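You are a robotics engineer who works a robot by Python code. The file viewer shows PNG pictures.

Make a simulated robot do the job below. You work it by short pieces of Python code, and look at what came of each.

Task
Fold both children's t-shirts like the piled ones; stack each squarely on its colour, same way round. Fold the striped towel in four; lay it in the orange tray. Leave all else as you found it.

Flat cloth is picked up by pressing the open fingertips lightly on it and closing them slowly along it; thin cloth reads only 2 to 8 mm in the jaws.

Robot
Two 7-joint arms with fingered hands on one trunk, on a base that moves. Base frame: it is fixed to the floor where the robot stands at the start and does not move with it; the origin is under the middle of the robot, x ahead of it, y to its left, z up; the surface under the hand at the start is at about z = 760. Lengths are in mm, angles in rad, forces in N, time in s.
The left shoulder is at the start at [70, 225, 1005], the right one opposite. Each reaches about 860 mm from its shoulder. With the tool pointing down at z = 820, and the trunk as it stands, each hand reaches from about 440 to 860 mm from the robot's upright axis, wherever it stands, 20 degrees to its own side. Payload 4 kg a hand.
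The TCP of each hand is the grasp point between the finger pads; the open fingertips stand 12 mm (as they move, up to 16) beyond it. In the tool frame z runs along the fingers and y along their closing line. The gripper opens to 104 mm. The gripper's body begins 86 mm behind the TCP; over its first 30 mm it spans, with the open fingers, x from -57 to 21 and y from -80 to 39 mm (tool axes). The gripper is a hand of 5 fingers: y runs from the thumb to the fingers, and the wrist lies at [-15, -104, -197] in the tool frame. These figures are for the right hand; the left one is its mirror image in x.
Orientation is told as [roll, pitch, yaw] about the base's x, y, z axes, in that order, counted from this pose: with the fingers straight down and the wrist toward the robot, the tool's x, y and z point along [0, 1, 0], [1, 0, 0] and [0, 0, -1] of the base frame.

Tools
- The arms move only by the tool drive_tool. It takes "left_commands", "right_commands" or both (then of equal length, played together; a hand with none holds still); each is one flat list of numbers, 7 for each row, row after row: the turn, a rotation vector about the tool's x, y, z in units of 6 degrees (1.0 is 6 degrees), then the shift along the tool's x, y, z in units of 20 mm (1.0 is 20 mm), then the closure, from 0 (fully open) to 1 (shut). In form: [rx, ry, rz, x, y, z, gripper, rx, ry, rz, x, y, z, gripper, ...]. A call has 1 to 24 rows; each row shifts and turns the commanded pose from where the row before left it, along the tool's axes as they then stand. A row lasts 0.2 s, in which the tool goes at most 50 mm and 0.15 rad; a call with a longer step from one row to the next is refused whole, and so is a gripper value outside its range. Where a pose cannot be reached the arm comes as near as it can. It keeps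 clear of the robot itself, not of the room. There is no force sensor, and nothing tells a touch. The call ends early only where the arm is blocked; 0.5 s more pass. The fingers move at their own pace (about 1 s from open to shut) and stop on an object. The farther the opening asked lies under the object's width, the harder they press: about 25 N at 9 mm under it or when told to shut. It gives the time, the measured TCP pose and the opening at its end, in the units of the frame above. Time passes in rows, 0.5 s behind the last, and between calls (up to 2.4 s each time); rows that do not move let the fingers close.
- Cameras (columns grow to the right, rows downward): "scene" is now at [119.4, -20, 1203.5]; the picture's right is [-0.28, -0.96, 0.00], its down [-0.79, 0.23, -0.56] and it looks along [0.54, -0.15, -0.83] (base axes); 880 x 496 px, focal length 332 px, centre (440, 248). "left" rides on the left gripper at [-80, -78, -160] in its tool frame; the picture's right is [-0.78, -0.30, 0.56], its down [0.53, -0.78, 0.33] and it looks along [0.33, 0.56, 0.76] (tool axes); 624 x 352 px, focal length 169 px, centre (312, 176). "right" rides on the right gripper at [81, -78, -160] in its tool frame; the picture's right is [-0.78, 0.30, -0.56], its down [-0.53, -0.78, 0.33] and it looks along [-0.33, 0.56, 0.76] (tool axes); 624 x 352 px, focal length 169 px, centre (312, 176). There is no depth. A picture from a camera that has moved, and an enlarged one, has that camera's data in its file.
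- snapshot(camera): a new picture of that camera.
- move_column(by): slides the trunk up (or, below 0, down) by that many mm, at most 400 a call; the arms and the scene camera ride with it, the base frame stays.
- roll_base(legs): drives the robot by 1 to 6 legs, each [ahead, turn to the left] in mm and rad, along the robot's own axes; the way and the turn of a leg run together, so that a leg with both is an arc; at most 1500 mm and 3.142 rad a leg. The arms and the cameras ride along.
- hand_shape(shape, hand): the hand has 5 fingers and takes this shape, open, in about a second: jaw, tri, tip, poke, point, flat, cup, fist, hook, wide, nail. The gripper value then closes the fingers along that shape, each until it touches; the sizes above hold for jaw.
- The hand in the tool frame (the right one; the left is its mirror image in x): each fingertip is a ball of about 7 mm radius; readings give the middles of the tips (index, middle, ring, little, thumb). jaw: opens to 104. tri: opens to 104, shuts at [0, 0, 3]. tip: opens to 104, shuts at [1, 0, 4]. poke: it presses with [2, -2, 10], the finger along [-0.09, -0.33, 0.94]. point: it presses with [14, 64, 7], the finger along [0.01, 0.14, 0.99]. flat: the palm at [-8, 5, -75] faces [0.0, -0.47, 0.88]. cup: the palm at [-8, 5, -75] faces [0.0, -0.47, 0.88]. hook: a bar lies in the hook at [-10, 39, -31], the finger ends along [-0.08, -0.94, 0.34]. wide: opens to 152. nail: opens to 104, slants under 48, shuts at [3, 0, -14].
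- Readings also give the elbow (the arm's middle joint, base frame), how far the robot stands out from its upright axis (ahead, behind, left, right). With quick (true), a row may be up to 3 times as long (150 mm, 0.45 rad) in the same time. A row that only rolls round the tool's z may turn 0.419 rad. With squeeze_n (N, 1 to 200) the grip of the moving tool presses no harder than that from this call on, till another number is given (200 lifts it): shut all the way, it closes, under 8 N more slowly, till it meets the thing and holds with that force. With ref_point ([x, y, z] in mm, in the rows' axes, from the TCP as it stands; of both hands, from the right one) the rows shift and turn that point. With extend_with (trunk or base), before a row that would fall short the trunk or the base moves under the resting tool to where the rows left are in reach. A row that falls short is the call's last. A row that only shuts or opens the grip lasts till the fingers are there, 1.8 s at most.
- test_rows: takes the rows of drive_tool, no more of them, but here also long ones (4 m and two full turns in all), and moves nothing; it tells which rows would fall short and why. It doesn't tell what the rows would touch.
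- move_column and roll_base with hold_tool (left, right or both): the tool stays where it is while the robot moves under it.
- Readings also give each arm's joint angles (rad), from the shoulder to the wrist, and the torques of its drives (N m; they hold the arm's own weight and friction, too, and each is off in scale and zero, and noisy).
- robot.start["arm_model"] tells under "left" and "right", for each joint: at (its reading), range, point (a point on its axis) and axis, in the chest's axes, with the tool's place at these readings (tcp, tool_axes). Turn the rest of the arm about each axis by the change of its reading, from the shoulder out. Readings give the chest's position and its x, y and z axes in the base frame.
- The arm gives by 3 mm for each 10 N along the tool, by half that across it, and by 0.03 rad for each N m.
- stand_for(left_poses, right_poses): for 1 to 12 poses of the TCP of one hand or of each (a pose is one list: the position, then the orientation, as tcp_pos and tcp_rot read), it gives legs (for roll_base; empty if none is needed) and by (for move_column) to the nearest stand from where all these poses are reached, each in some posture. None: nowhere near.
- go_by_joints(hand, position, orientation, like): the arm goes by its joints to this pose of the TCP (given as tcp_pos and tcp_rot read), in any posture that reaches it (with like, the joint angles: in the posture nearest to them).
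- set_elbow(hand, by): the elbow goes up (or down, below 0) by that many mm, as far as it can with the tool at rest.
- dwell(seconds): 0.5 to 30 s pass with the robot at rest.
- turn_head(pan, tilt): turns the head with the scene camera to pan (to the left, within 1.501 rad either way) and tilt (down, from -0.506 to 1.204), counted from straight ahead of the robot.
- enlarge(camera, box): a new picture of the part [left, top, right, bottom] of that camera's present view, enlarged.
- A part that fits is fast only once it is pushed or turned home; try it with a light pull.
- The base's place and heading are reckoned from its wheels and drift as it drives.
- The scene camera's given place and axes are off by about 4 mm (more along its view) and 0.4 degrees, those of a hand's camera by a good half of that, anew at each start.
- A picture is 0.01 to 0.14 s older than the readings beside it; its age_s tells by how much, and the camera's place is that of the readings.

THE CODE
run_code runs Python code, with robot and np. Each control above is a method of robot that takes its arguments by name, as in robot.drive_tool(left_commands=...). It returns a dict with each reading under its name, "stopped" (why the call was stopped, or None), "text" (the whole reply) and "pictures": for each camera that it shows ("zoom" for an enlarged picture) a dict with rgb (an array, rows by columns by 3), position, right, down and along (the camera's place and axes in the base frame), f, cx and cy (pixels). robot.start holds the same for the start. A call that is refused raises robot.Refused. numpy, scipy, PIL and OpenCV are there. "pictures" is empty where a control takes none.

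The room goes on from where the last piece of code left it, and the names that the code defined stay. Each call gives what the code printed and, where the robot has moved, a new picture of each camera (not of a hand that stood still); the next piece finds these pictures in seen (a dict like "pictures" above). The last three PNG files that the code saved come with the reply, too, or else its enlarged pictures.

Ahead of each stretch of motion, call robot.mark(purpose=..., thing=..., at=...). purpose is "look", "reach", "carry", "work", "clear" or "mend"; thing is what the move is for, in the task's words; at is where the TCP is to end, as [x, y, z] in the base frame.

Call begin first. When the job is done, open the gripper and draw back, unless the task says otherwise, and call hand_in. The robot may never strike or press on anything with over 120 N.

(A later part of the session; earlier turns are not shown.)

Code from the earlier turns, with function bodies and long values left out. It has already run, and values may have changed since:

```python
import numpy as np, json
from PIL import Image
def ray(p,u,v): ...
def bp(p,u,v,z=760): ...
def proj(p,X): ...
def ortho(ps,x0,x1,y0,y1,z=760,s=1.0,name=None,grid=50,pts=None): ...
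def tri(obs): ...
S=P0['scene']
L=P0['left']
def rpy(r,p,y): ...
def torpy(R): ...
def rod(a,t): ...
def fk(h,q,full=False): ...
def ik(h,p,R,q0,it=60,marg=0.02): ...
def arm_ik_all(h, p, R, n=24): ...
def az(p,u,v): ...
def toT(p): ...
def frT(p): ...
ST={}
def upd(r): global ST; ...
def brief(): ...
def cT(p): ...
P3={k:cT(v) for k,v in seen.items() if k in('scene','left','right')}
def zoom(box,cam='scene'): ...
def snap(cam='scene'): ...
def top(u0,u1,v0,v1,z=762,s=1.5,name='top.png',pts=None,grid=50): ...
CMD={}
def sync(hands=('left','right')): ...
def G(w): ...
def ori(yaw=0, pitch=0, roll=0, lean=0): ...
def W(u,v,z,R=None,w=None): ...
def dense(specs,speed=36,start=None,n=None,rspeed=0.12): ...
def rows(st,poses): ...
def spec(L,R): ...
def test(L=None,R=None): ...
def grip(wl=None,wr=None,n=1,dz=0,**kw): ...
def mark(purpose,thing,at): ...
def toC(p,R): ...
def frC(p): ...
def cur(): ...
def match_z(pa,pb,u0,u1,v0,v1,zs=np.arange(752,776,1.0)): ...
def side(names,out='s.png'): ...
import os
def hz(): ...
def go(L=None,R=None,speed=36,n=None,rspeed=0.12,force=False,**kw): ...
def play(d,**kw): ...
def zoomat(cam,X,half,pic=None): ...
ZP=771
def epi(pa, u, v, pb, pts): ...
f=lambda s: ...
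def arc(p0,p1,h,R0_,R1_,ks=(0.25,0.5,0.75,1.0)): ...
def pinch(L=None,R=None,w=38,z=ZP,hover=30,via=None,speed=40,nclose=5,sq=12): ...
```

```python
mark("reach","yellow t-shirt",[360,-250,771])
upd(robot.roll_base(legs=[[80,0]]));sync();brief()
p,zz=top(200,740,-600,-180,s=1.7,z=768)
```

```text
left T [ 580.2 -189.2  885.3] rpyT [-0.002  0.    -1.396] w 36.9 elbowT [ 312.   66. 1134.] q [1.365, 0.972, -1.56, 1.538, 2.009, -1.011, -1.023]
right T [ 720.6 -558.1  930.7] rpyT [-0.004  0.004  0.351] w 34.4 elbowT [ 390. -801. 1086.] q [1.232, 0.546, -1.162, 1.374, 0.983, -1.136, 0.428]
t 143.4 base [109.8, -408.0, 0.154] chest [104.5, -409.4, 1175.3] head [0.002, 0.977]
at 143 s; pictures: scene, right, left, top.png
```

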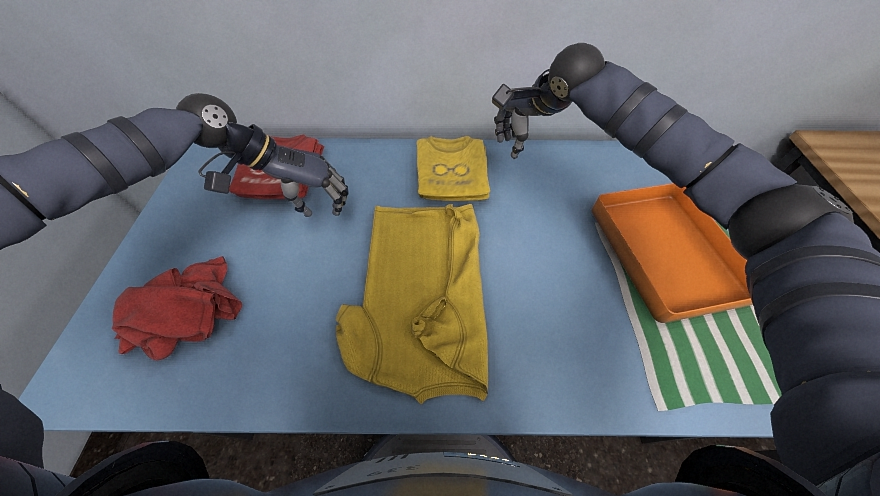

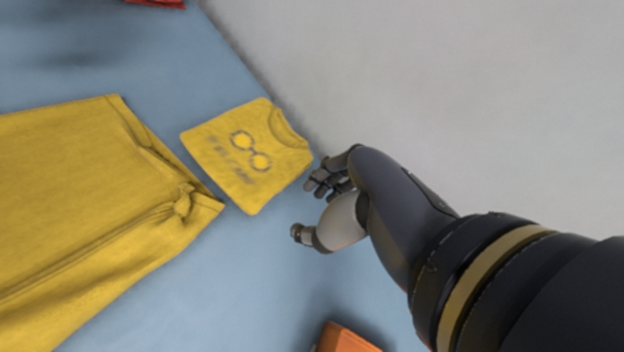

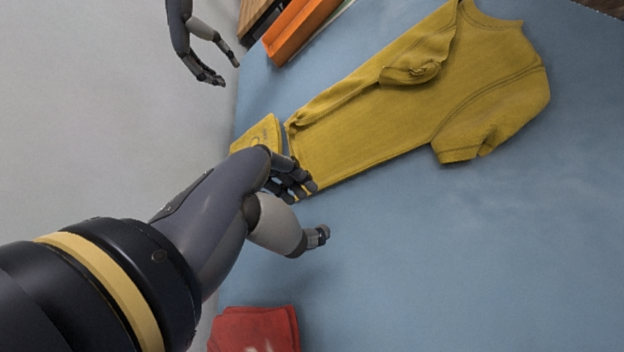

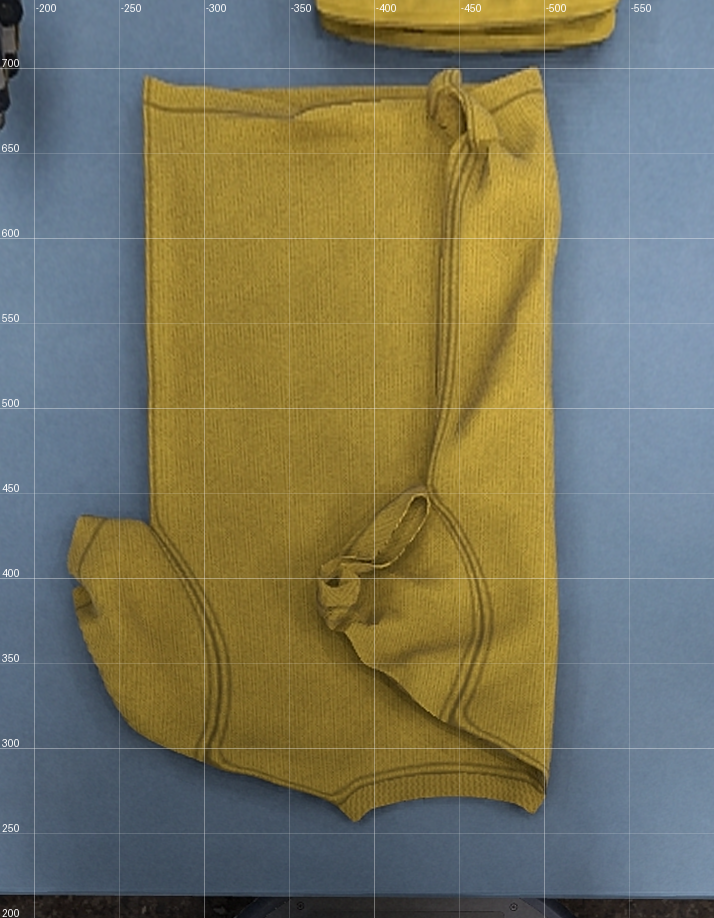

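```python
mark("reach","yellow t-shirt",[357,-257,772])
go([W(420,-240,835,ori(-72),34),W(357,-257,800,ori(-69))],[W(500,-520,870,ori(70),20),W(345,-470,835,ori(90),8)],speed=40)
go(L=[W(357,-257,777),W(357,-257,772)],n=3)
grip(wl=0,n=5,squeeze_n=12)
p,zz=top(200,740,-600,-180,s=1.7,z=768);hz()
```

```text
rows 13 err {'left': array([ 0.4, -0.1, -0.4]), 'right': array([ 0.8, -1. ,  0. ])} w {'left': 34.6, 'right': 7.8}
rows 3 err {'left': array([ 0.7, -0.4,  1.1])} w {'left': 34.8}
rows 5 err {'left': array([ 0.5, -0.2,  0.5])} w {'left': 13.5}
at 150 s; pictures: scene, right, left, top.png, hz.png
```

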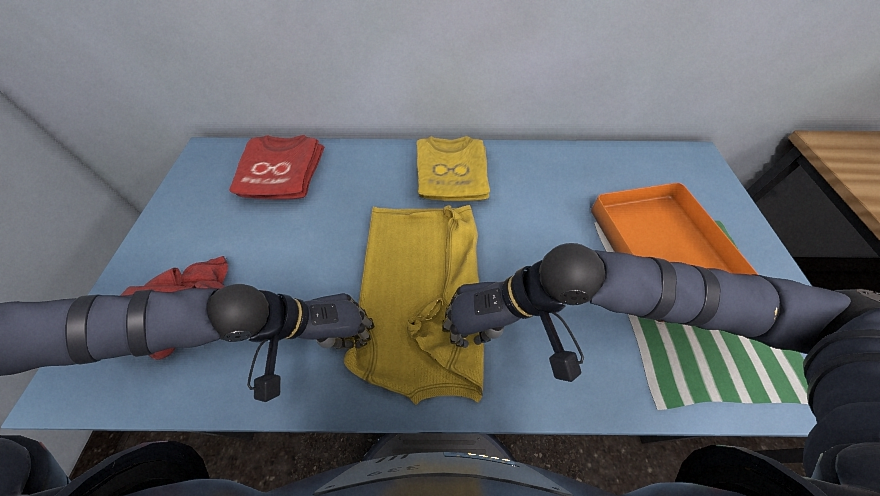

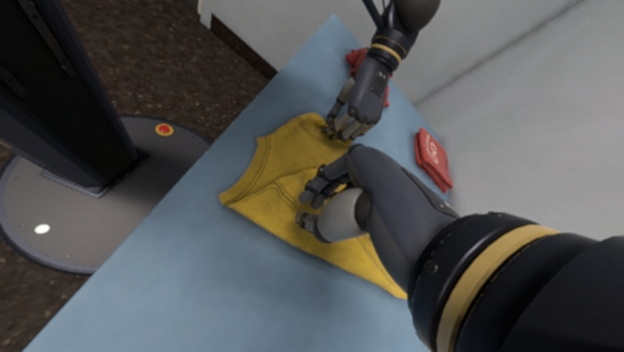

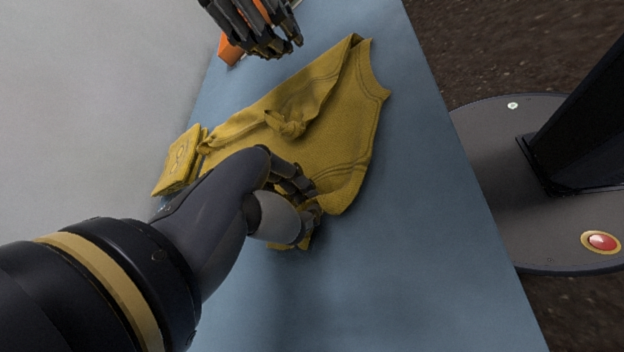

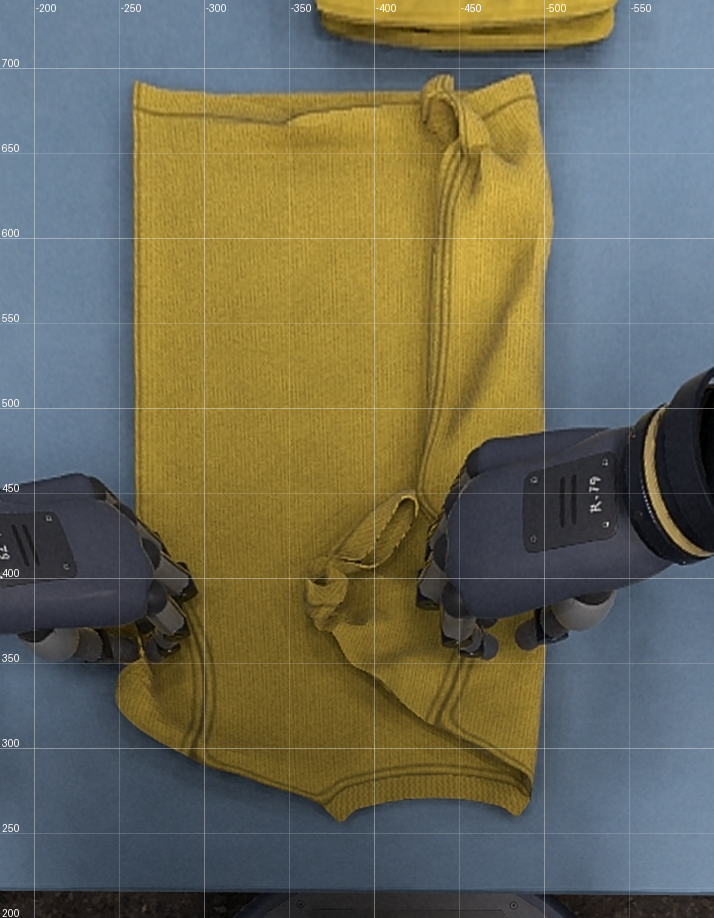

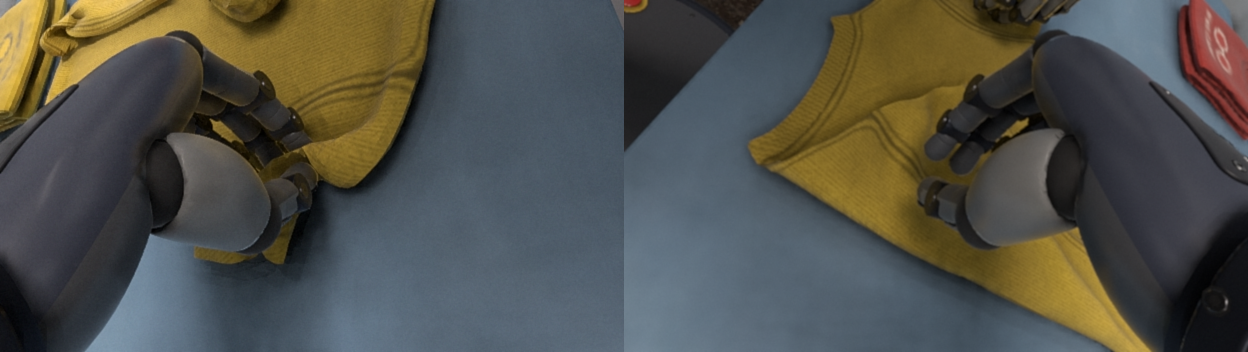

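```python
mark("mend","yellow t-shirt",[342,-472,777])
go(R=[W(340,-442,800),W(340,-440,777)],speed=25)
go(R=[W(341,-470,777)],n=4)
p,zz=top(200,740,-600,-180,s=1.7,z=768);hz()
```

```text
rows 4 err {'right': array([ 0.2, -0.4, -0.7])} w {'right': 7.8}
rows 4 err {'right': array([ 0.3, -1. ,  0.1])} w {'right': 8.2}
at 153 s; pictures: scene, right, top.png, hz.png
```

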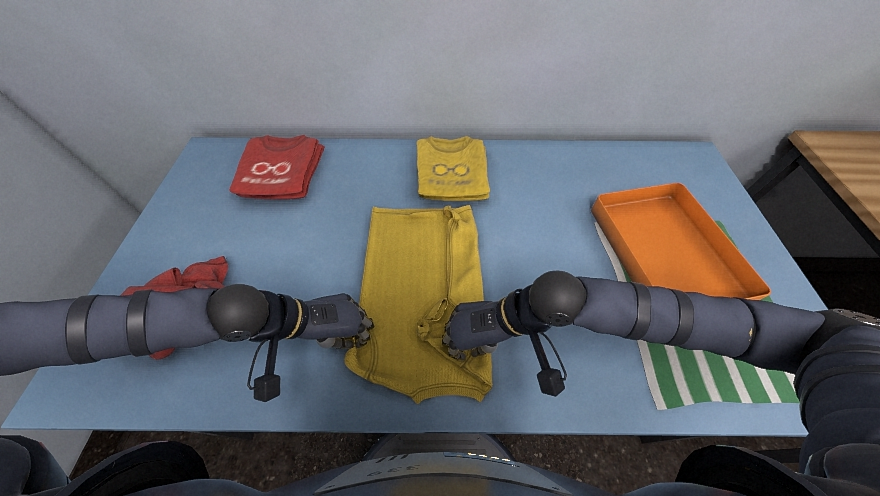

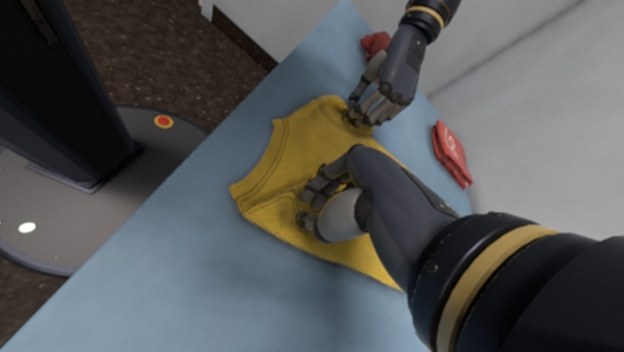

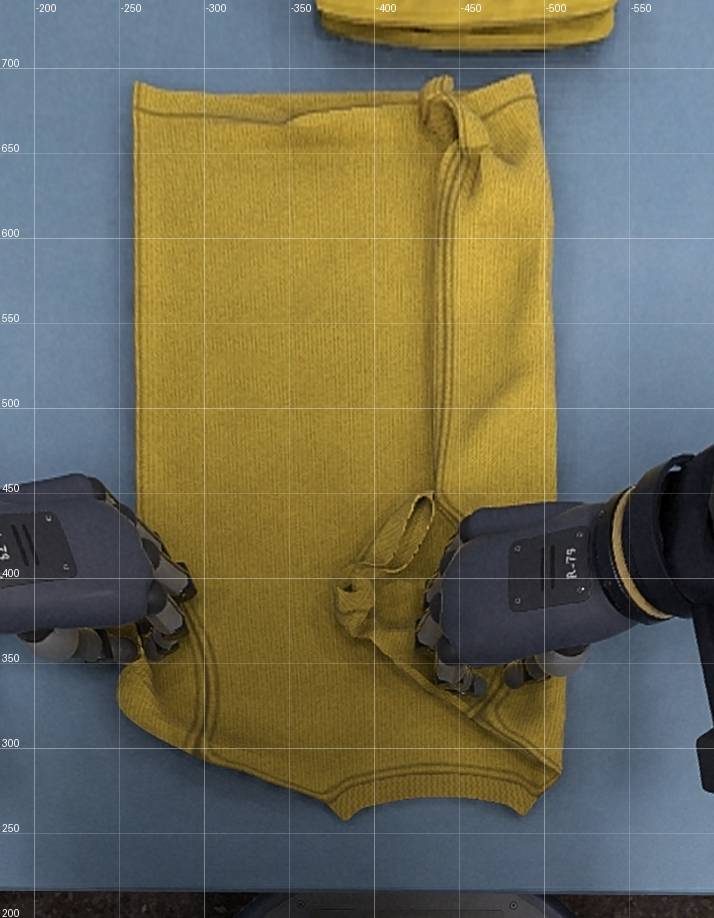

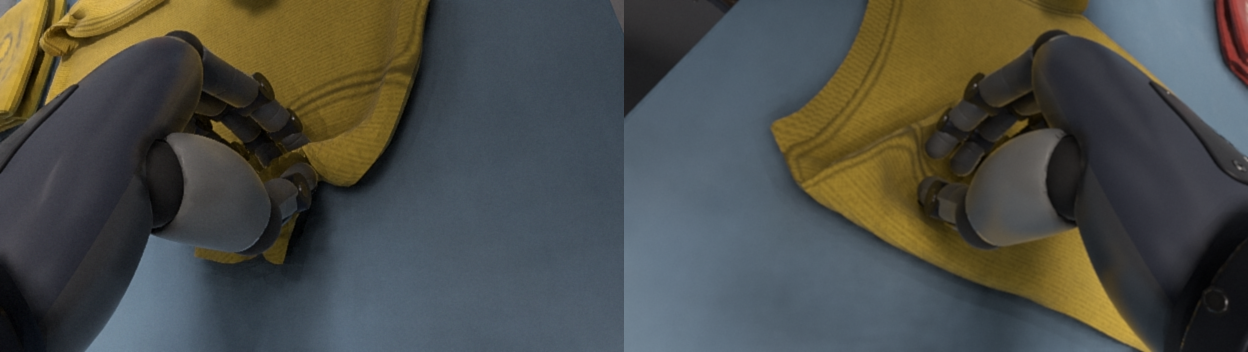

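```python
go(R=[W(341,-482,777),W(345,-480,800),W(368,-445,800,ori(60)),W(385,-415,790),W(410,-378,781),W(418,-368,800),W(560,-380,850,ori(60),34)],speed=24)
p,zz=top(200,740,-600,-180,s=1.7,z=768)
```

```text
rows 18 err {'right': array([ 0.3, -1.1,  0. ])} w {'right': 33.4}
at 157 s; pictures: scene, right, left, top.png
```

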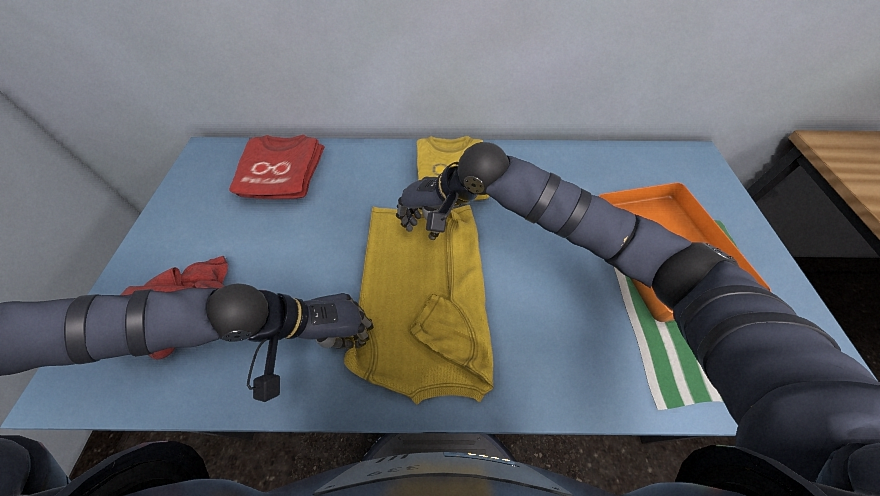

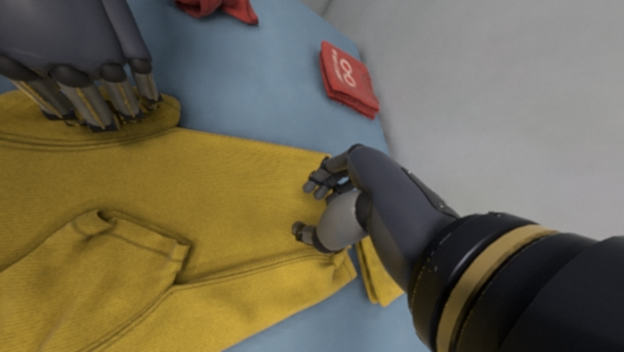

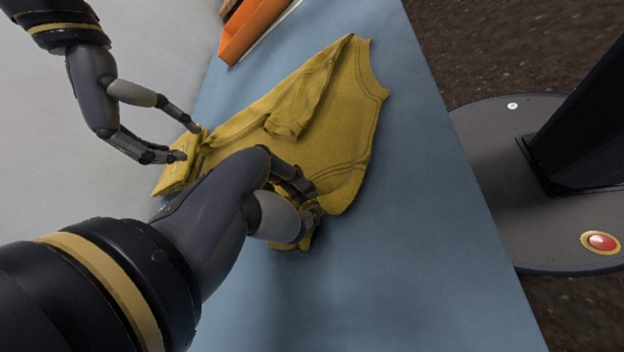

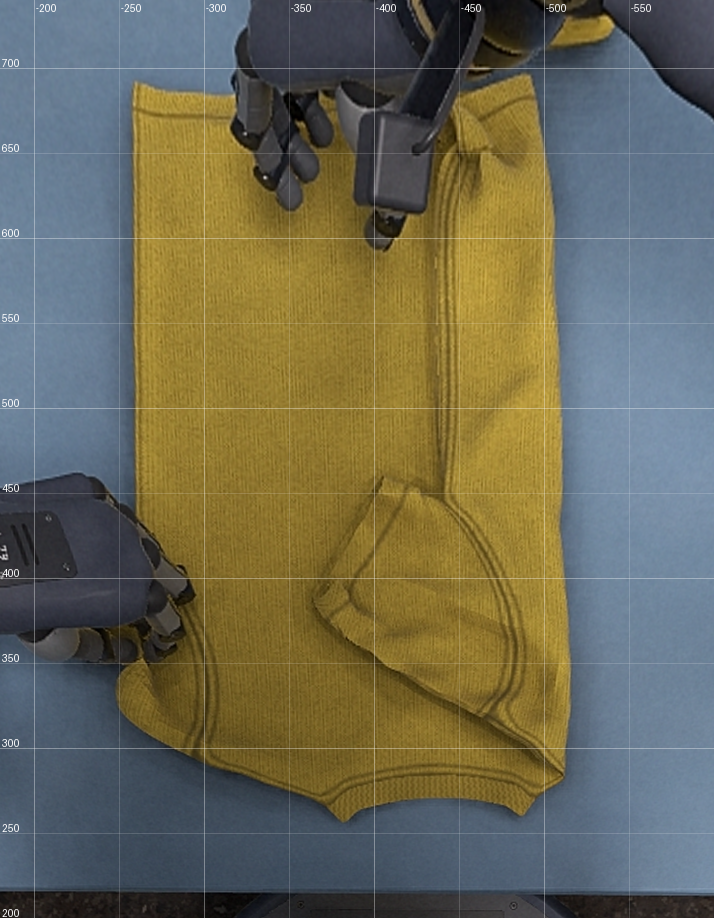

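```python
mark("mend","yellow t-shirt",[672,-410,781])
go(R=[W(650,-485,815,ori(30),8),W(658,-482,786),W(664,-450,781),W(668,-412,780),W(666,-395,805,w=20),W(660,-300,815,ori(70),34)],speed=24)
p,zz=top(560,740,-560,-220,s=2.5,z=768);zb=zoomat('right',[660,-450,770],55)
```

```text
rows 19 err {'right': array([ 0.7, -0.6, -0.4])} w {'right': 32.9}
at 161 s; pictures: scene, right, top.png
```

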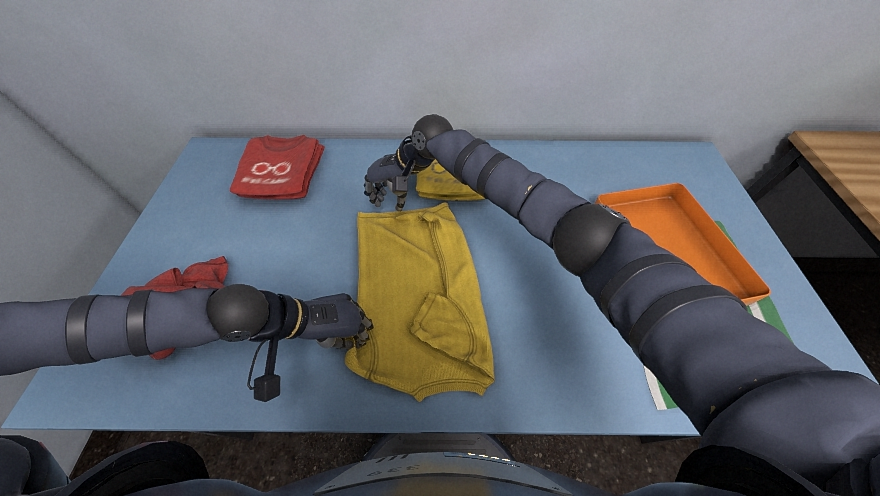

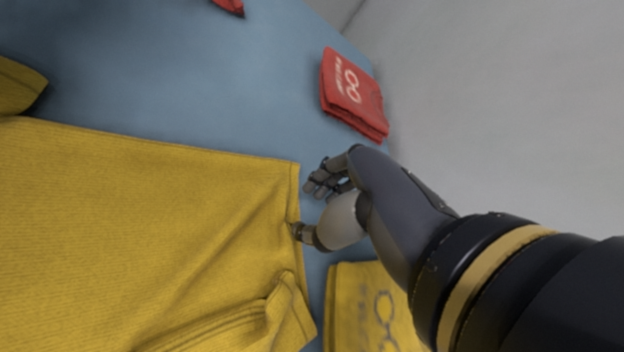

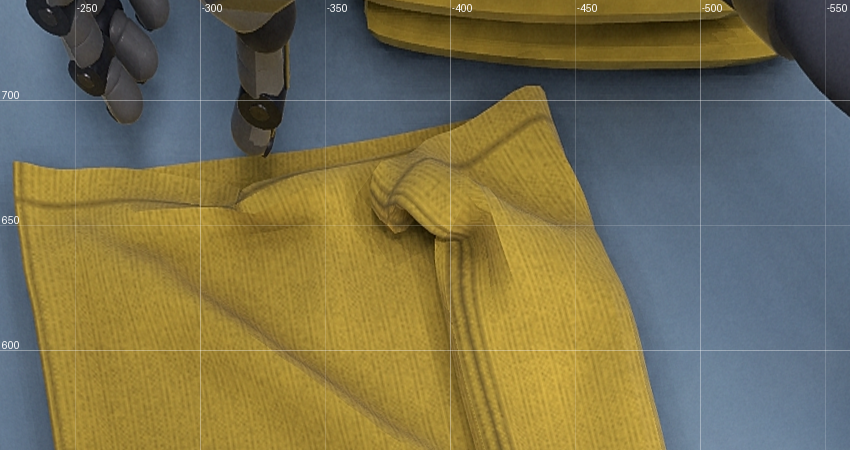

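```python
p,zz=top(200,740,-600,-180,s=1.7,z=768);
Image.fromarray(zb['rgb'].astype(np.uint8)).save('k.png')
zc=zoomat('scene',[660,-400,775],45);Image.fromarray(zc['rgb'].astype(np.uint8)).save('k2.png')
```

```text
at 161 s; pictures: top.png, k.png, k2.png
```

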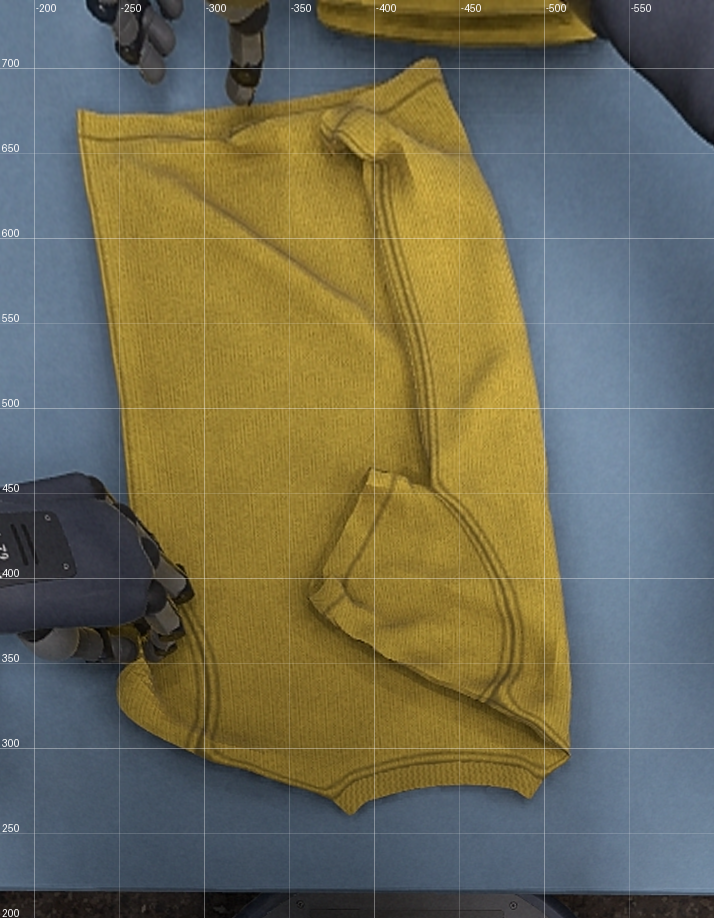

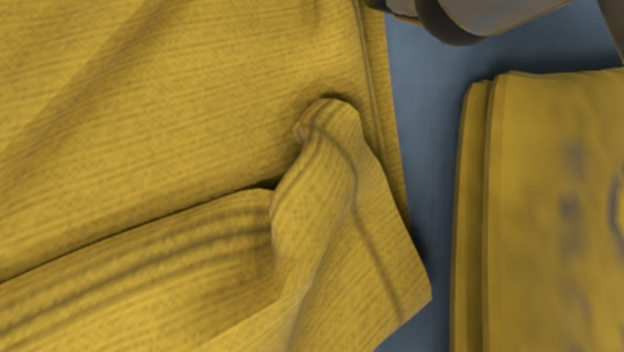

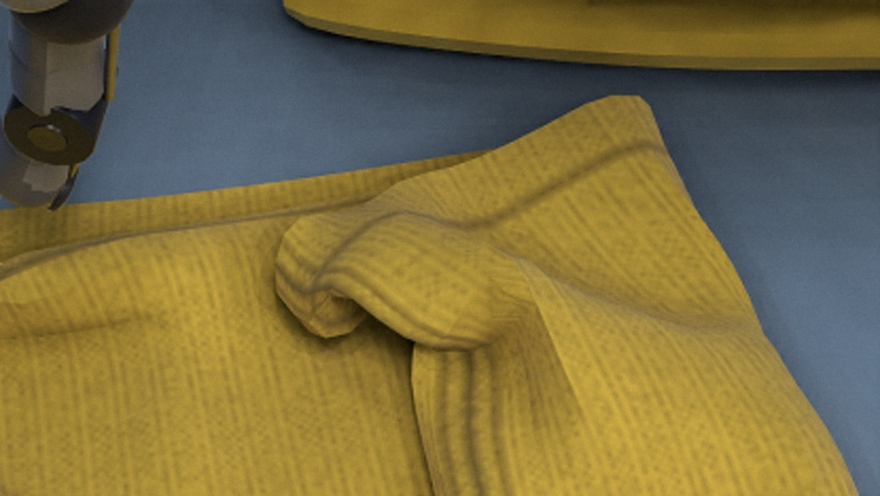

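```python
def pinch(L=None,R=None,w=38,z=ZP,hover=30,via=None,speed=40,nclose=5,sq=12,still=None):
    # still: {'left':'thumb'|'fingers'}: that side stays put while the other sweeps up to it
    s={}
    for h,a in (('left',L),('right',R)):
        if a is None: continue
        zz_=a[3] if len(a)>3 else z
        s[h]=list((via or {}).get(h,[]))+[W(a[0],a[1],zz_+hover,a[2],w),W(a[0],a[1],zz_+5)]
    d=dense(s,speed)
    for h in d:
        x=dict(d[h][-1]);x['p']=x['p']-[0,0,5];d[h].append(x);d[h].append(dict(x))
        g0=x['g'];sg={'thumb':-1,'fingers':1,None:0}[(still or {}).get(h)]
        for i in range(nclose):
            y=dict(x);k=(i+1)/nclose;y['g']=g0+(1-g0)*k
            e=x['R'][:,1].copy();e[2]=0
            y['p']=x['p']+sg*e*k*(w/2+(2 if sg<0 else -2));d[h].append(y)
    N=len(next(iter(d.values())));idx=np.unique(np.round(np.linspace(0,N-1,min(N,24))).astype(int))
    t=robot.test_rows(**{h+'_commands':rows(CMD[h],[d[h][i] for i in idx]) for h in d})['text']
    if 'every row is in reach' not in t: raise RuntimeError('not moved: '+t.split('fingertips')[0])
    return play(d,squeeze_n=sq)
mark("reach","yellow t-shirt",[652,-245,771])
pinch(R=(652,-244,ori(80)),w=28,hover=22,still={'right':'thumb'},speed=30)
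print(CMD['right']['p']);hz()
```

```text
Traceback (most recent call last):
  File "code58", line 22, in <module>
    pinch(R=(652,-244,ori(80)),w=28,hover=22,still={'right':'thumb'},speed=30)
    ~~~~~^^^^^^^^^^^^^^^^^^^^^^^^^^^^^^^^^^^^^^^^^^^^^^^^^^^^^^^^^^^^^^^^^^^^^
  File "code58", line 19, in pinch
    if 'every row is in reach' not in t: raise RuntimeError('not moved: '+t.split('fingertips')[0])
                                         ^^^^^^^^^^^^^^^^^^^^^^^^^^^^^^^^^^^^^^^^^^^^^^^^^^^^^^^^^^
RuntimeError: not moved: right hand would fall short: row 3, 4, 5 (row 3: the arm would meet the robot's body; short by 3.0 mm and 0.017 rad; another posture of the arm reaches the last pose; with extend_with the robot looks for a place from which the rows are in reach)
right
at 161 s; pictures: scene
```

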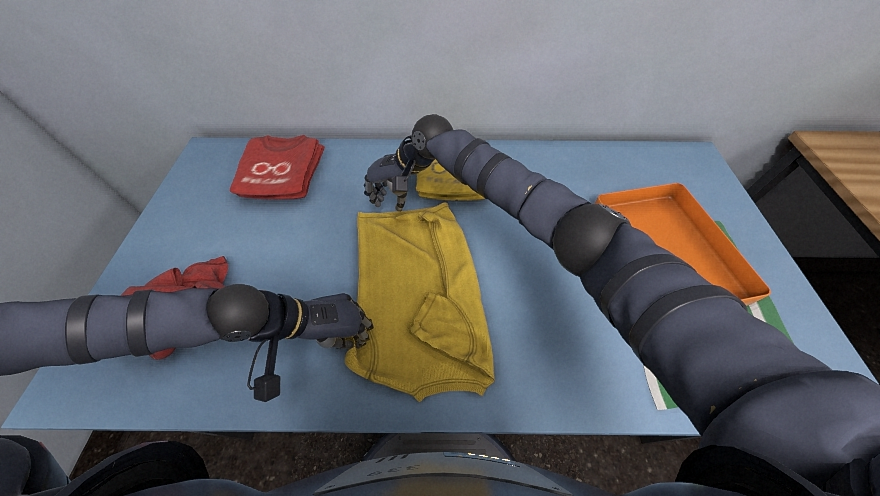

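```python
for yaw in (72,65,58):
    try:
        pinch(R=(650,-245,ori(yaw)),w=28,hover=22,still={'right':'thumb'},speed=30);print(yaw);break
    except RuntimeError as e:
        print(e)
        if 'not moved' not in str(e): break
print(CMD['right']['p']);hz()
```

```text
rows 11 err {'right': array([ 0.1, -0.4,  0. ])} w {'right': 14.2}
72
[ 645.05572809 -260.21690426  771.        ]
at 163 s; pictures: scene, right, hz.png
```

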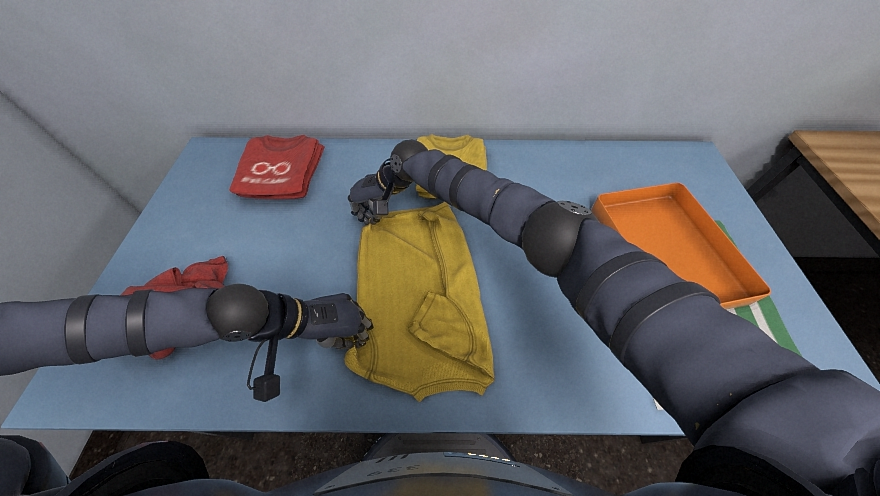

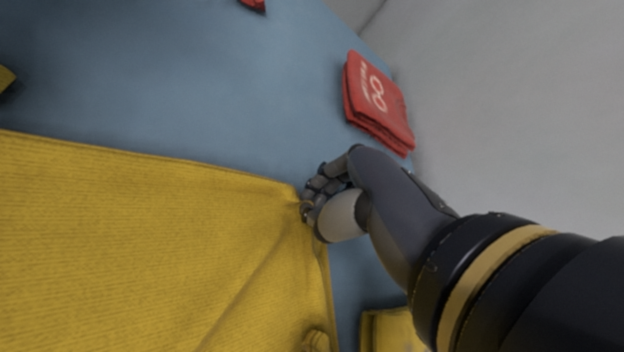

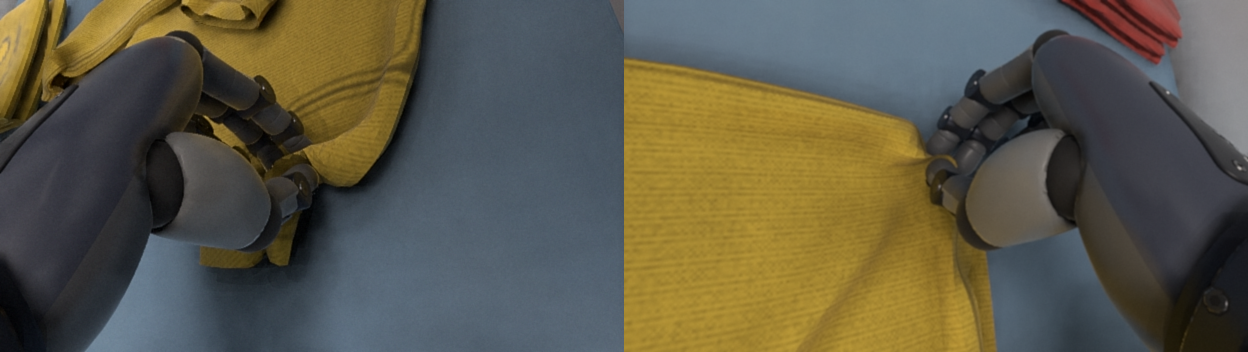

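```python
Lw=arc(CMD['left']['p'],[374,-405,796],52,CMD['left']['R'],ori(-80,15))
Rw=arc(CMD['right']['p'],[655,-343,783],30,CMD['right']['R'],ori(78,-20))
mark("work","yellow t-shirt",[374,-405,796])
go(Lw,Rw,speed=22)
p,zz=top(200,740,-600,-180,s=1.7,z=768);hz()
```

```text
rows 10 err {'left': array([ 0.8, -0.3, -0.7]), 'right': array([ 0.5, -1.1, -0.6])} w {'left': 7.6, 'right': 6.3}
at 166 s; pictures: scene, right, left, top.png, hz.png
```

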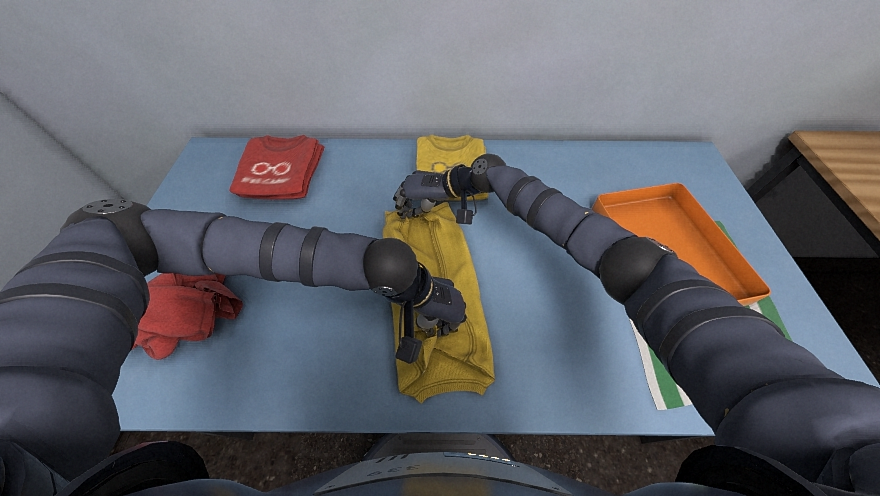

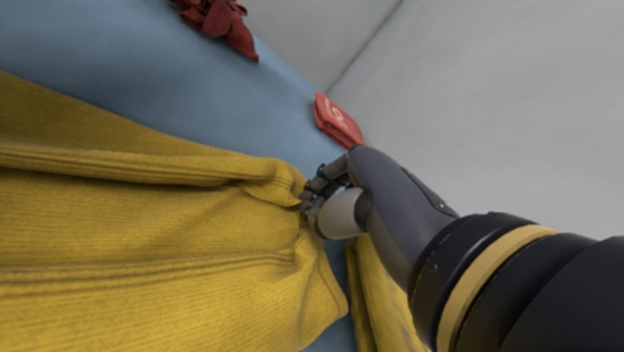

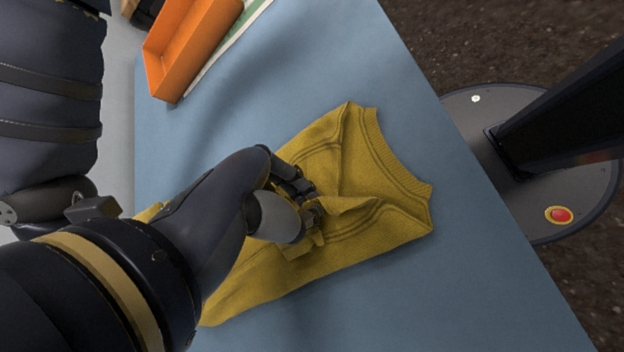

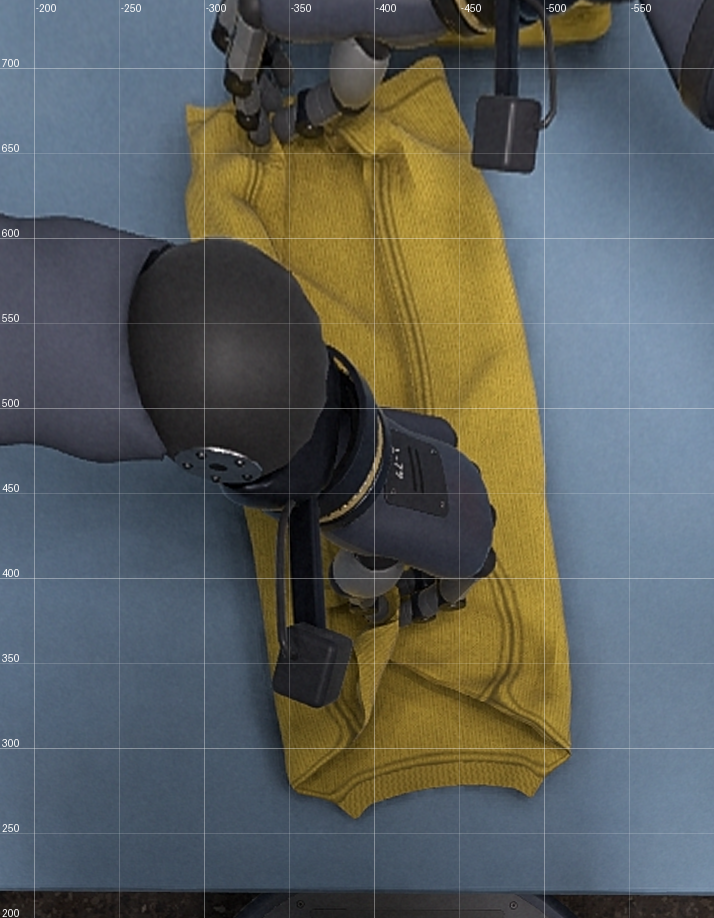

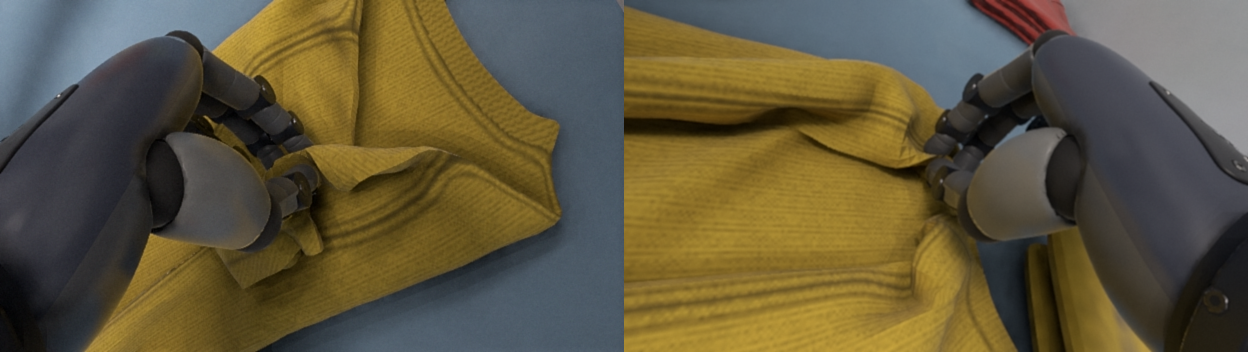

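```python
mark("clear","yellow t-shirt",[420,-200,900])
Lw=[W(374,-407,795,w=24),W(380,-440,792),W(386,-468,793,ori(-80,5)),W(388,-470,830),W(440,-200,900,ori(-70))]
Rw=[W(655,-345,784,w=24),W(657,-360,786),W(657,-370,795),W(650,-385,835,ori(70,-5)),W(600,-590,900,ori(45))]
go(Lw,Rw,speed=30)
p,zz=top(200,740,-600,-180,s=1.7,z=770)
zc=zoomat('scene',[380,-420,780],85)
```

```text
rows 16 err {'left': array([ 1. ,  0.2, -0.7]), 'right': array([ 0.5, -1. , -1.1])} w {'left': 26.0, 'right': 25.1}
at 170 s; pictures: scene, right, left, top.png
```

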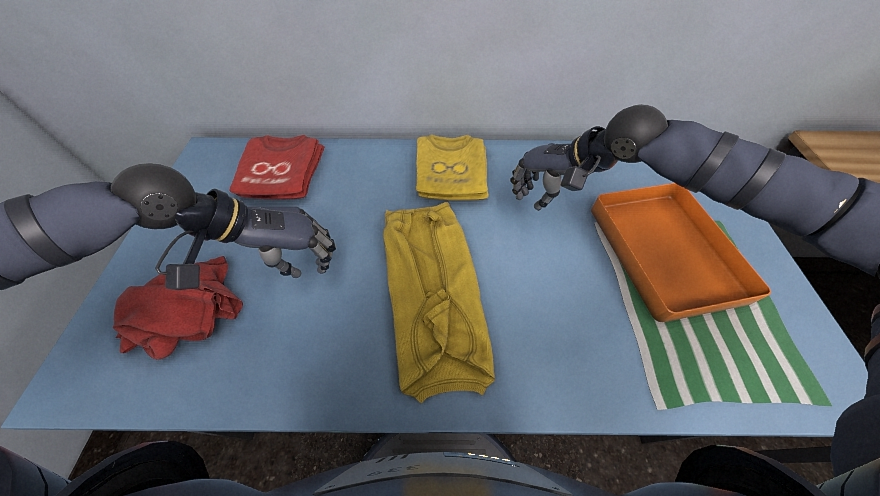

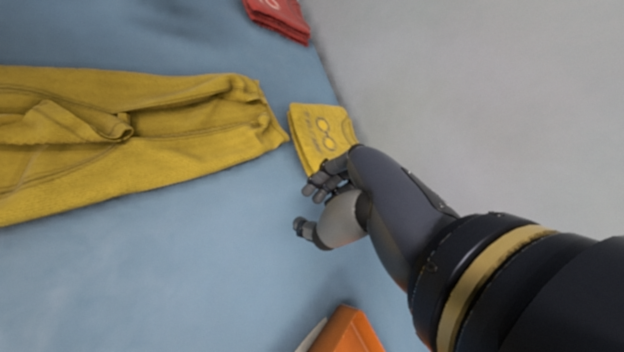

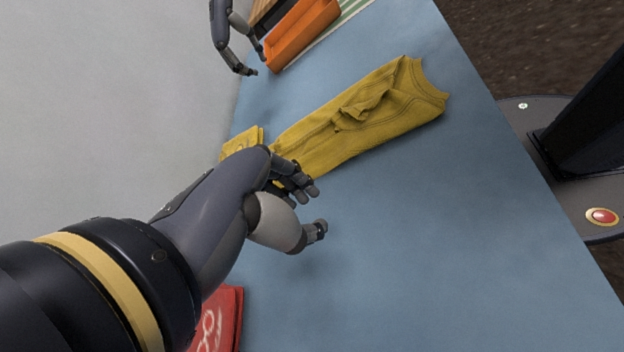

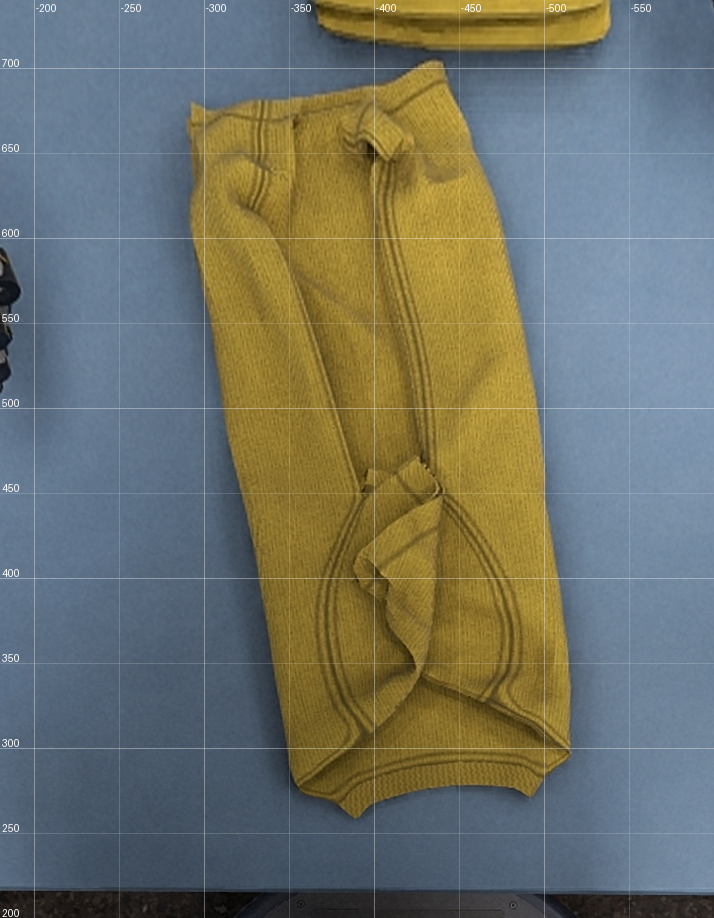

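```python
import glob
fs=sorted(glob.glob('*.png'));print(fs[-40:])
im=Image.open([f for f in fs if 'right' in f][-1]);print(im.info)
```

```text
['hz.png', 'k.png', 'k2.png', 'o.png', 's.png', 'top.png']
Traceback (most recent call last):
  File "code62", line 4, in <module>
    im=Image.open([f for f in fs if 'right' in f][-1]);print(im.info)
                  ~~~~~~~~~~~~~~~~~~~~~~~~~~~~~~~^^^^
IndexError: list index out of range
at 170 s; pictures: none, as the robot has not moved
```

```python
print(os.getcwd(),os.listdir('.'))
CL=snap('left');CR=snap('right');CS=snap('scene')
za=zoom([480,0,624,260],'left')
zb=zoom([270,60,400,190],'right')
zc=zoom([390,115,520,210],'scene')
print(CL['position'],toT([*ST['chest position']]))
```

```text
/workdir/runs/start0 ['now.json', '.link', '.new', 'top.png', '.mark', 's.png', '.shown', 'hz.png', 'k.png', 'printed.txt', 'pics', 'o.png', 'k2.png']
[ 337.81889439 -153.72337036 1059.4       ] [  42.90237805 -420.64603405 1175.5       ]
at 170 s; pictures: 274_zoom.png, 275_zoom.png, 276_zoom.png
```

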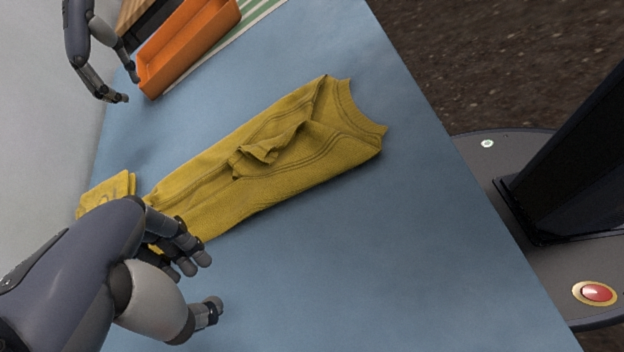

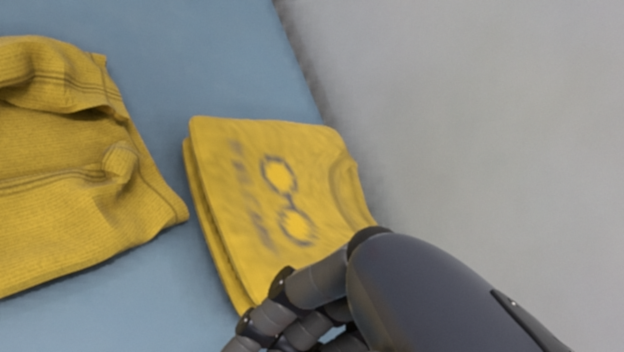

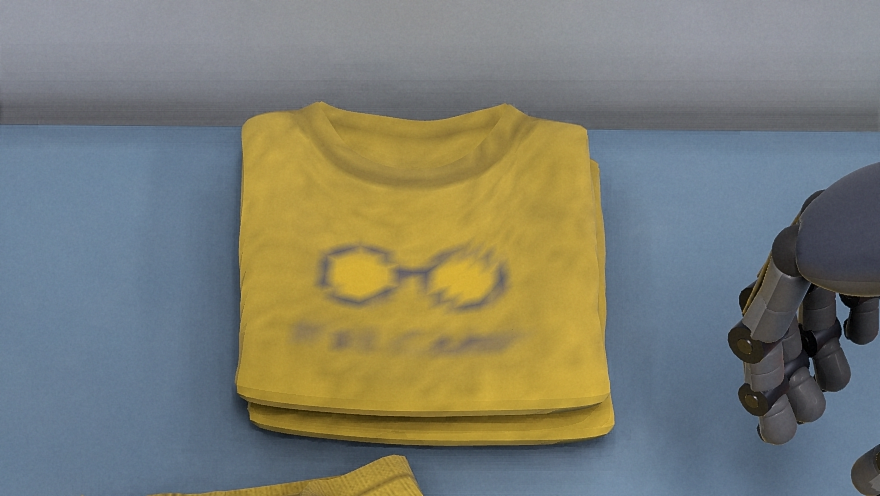

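```python
o,d1=az(za,570,118);_,d2=az(za,580,178)
from scipy.optimize import fsolve
F=lambda uf:(o[1]+d1[1]*(uf-o[0])/d1[0]+o[1]+d2[1]*(uf-o[0])/d2[0])/2+420.6
uf=fsolve(F,100)[0];print('column front',uf-42.9,o[1]+d1[1]*(uf-o[0])/d1[0],o[1]+d2[1]*(uf-o[0])/d2[0])
obs=[(cT(S),40,267),(cT(L),20,220),(P3['scene'],125,170),(P3['left'],40,215),(CS,100,180)]
A=[];b=[]
for p_,u_,v_ in obs:
    o_,d_=az(p_,u_,v_);n_=np.array([-d_[1],d_[0]]);A.append(n_);b.append(n_@o_)
x=np.linalg.lstsq(np.array(A),np.array(b),rcond=None)[0];print('corner',x,np.array(A)@x-b)
print('eyeL',tri([(zc,360,274),(zb,279,175)]),'eyeR',tri([(zc,466,276),(zb,296,226)]),'nl',tri([(zc,240,388),(zb,192,118)]),'fl',tri([(zc,246,121),(zb,335,129)]),'collarL',tri([(zc,320,101),(zb,357,163)]))
for nm,uv in dict(nl=(237,392),nr=(611,392),fr=(588,126),fl=(243,121),cl=(320,101),cr=(507,102),nm=(430,410)).items(): print(nm,bp(zc,*uv,z=792).round())
print('table back',bp(zc,100,125),bp(zc,700,130))
```

```text
column front -41.09969896611255 -459.74930168619693 -381.4506983138032
corner [946.25824021 700.63444586] [-10.82193253 -10.97375191  18.37077633  -7.50705529  10.60957759]
eyeL (array([ 787.5, -419. ,  803.9]), array([0.4, 0.4])) eyeR (array([ 785.3, -469.1,  803.4]), array([1.4, 1.4])) nl (array([ 717.5, -364.8,  800.1]), array([0.2, 0.2])) fl (array([ 899.4, -360.6,  803.9]), array([0.7, 0.7])) collarL (array([ 921.5, -397.7,  798.9]), array([1.1, 1.1]))
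nl [ 723. -363.  792.]
nr [ 723. -534.  792.]
fr [ 912. -537.  792.]
fl [ 916. -358.  792.]
cl [ 932. -398.  792.]
cr [ 932. -496.  792.]
nm [ 712. -451.  792.]
table back [ 953.7005917  -276.10901393  760.        ] [ 949.86102198 -604.68306516  760.        ]
at 170 s; pictures: none, as the robot has not moved
```

```python
mark("work","yellow t-shirt",[398,-480,788])
go(L=[W(392,-340,830,ori(-82),8),W(392,-375,798),W(396,-430,793),W(400,-478,789),W(402,-482,815),W(470,-290,880,ori(-50),28)],speed=26)
p,zz=top(200,740,-600,-180,s=1.7,z=770)
```

```text
rows 23 err {'left': array([-0. , -0.1, -0.5])} w {'left': 27.9}
at 175 s; pictures: scene, left, top.png
```

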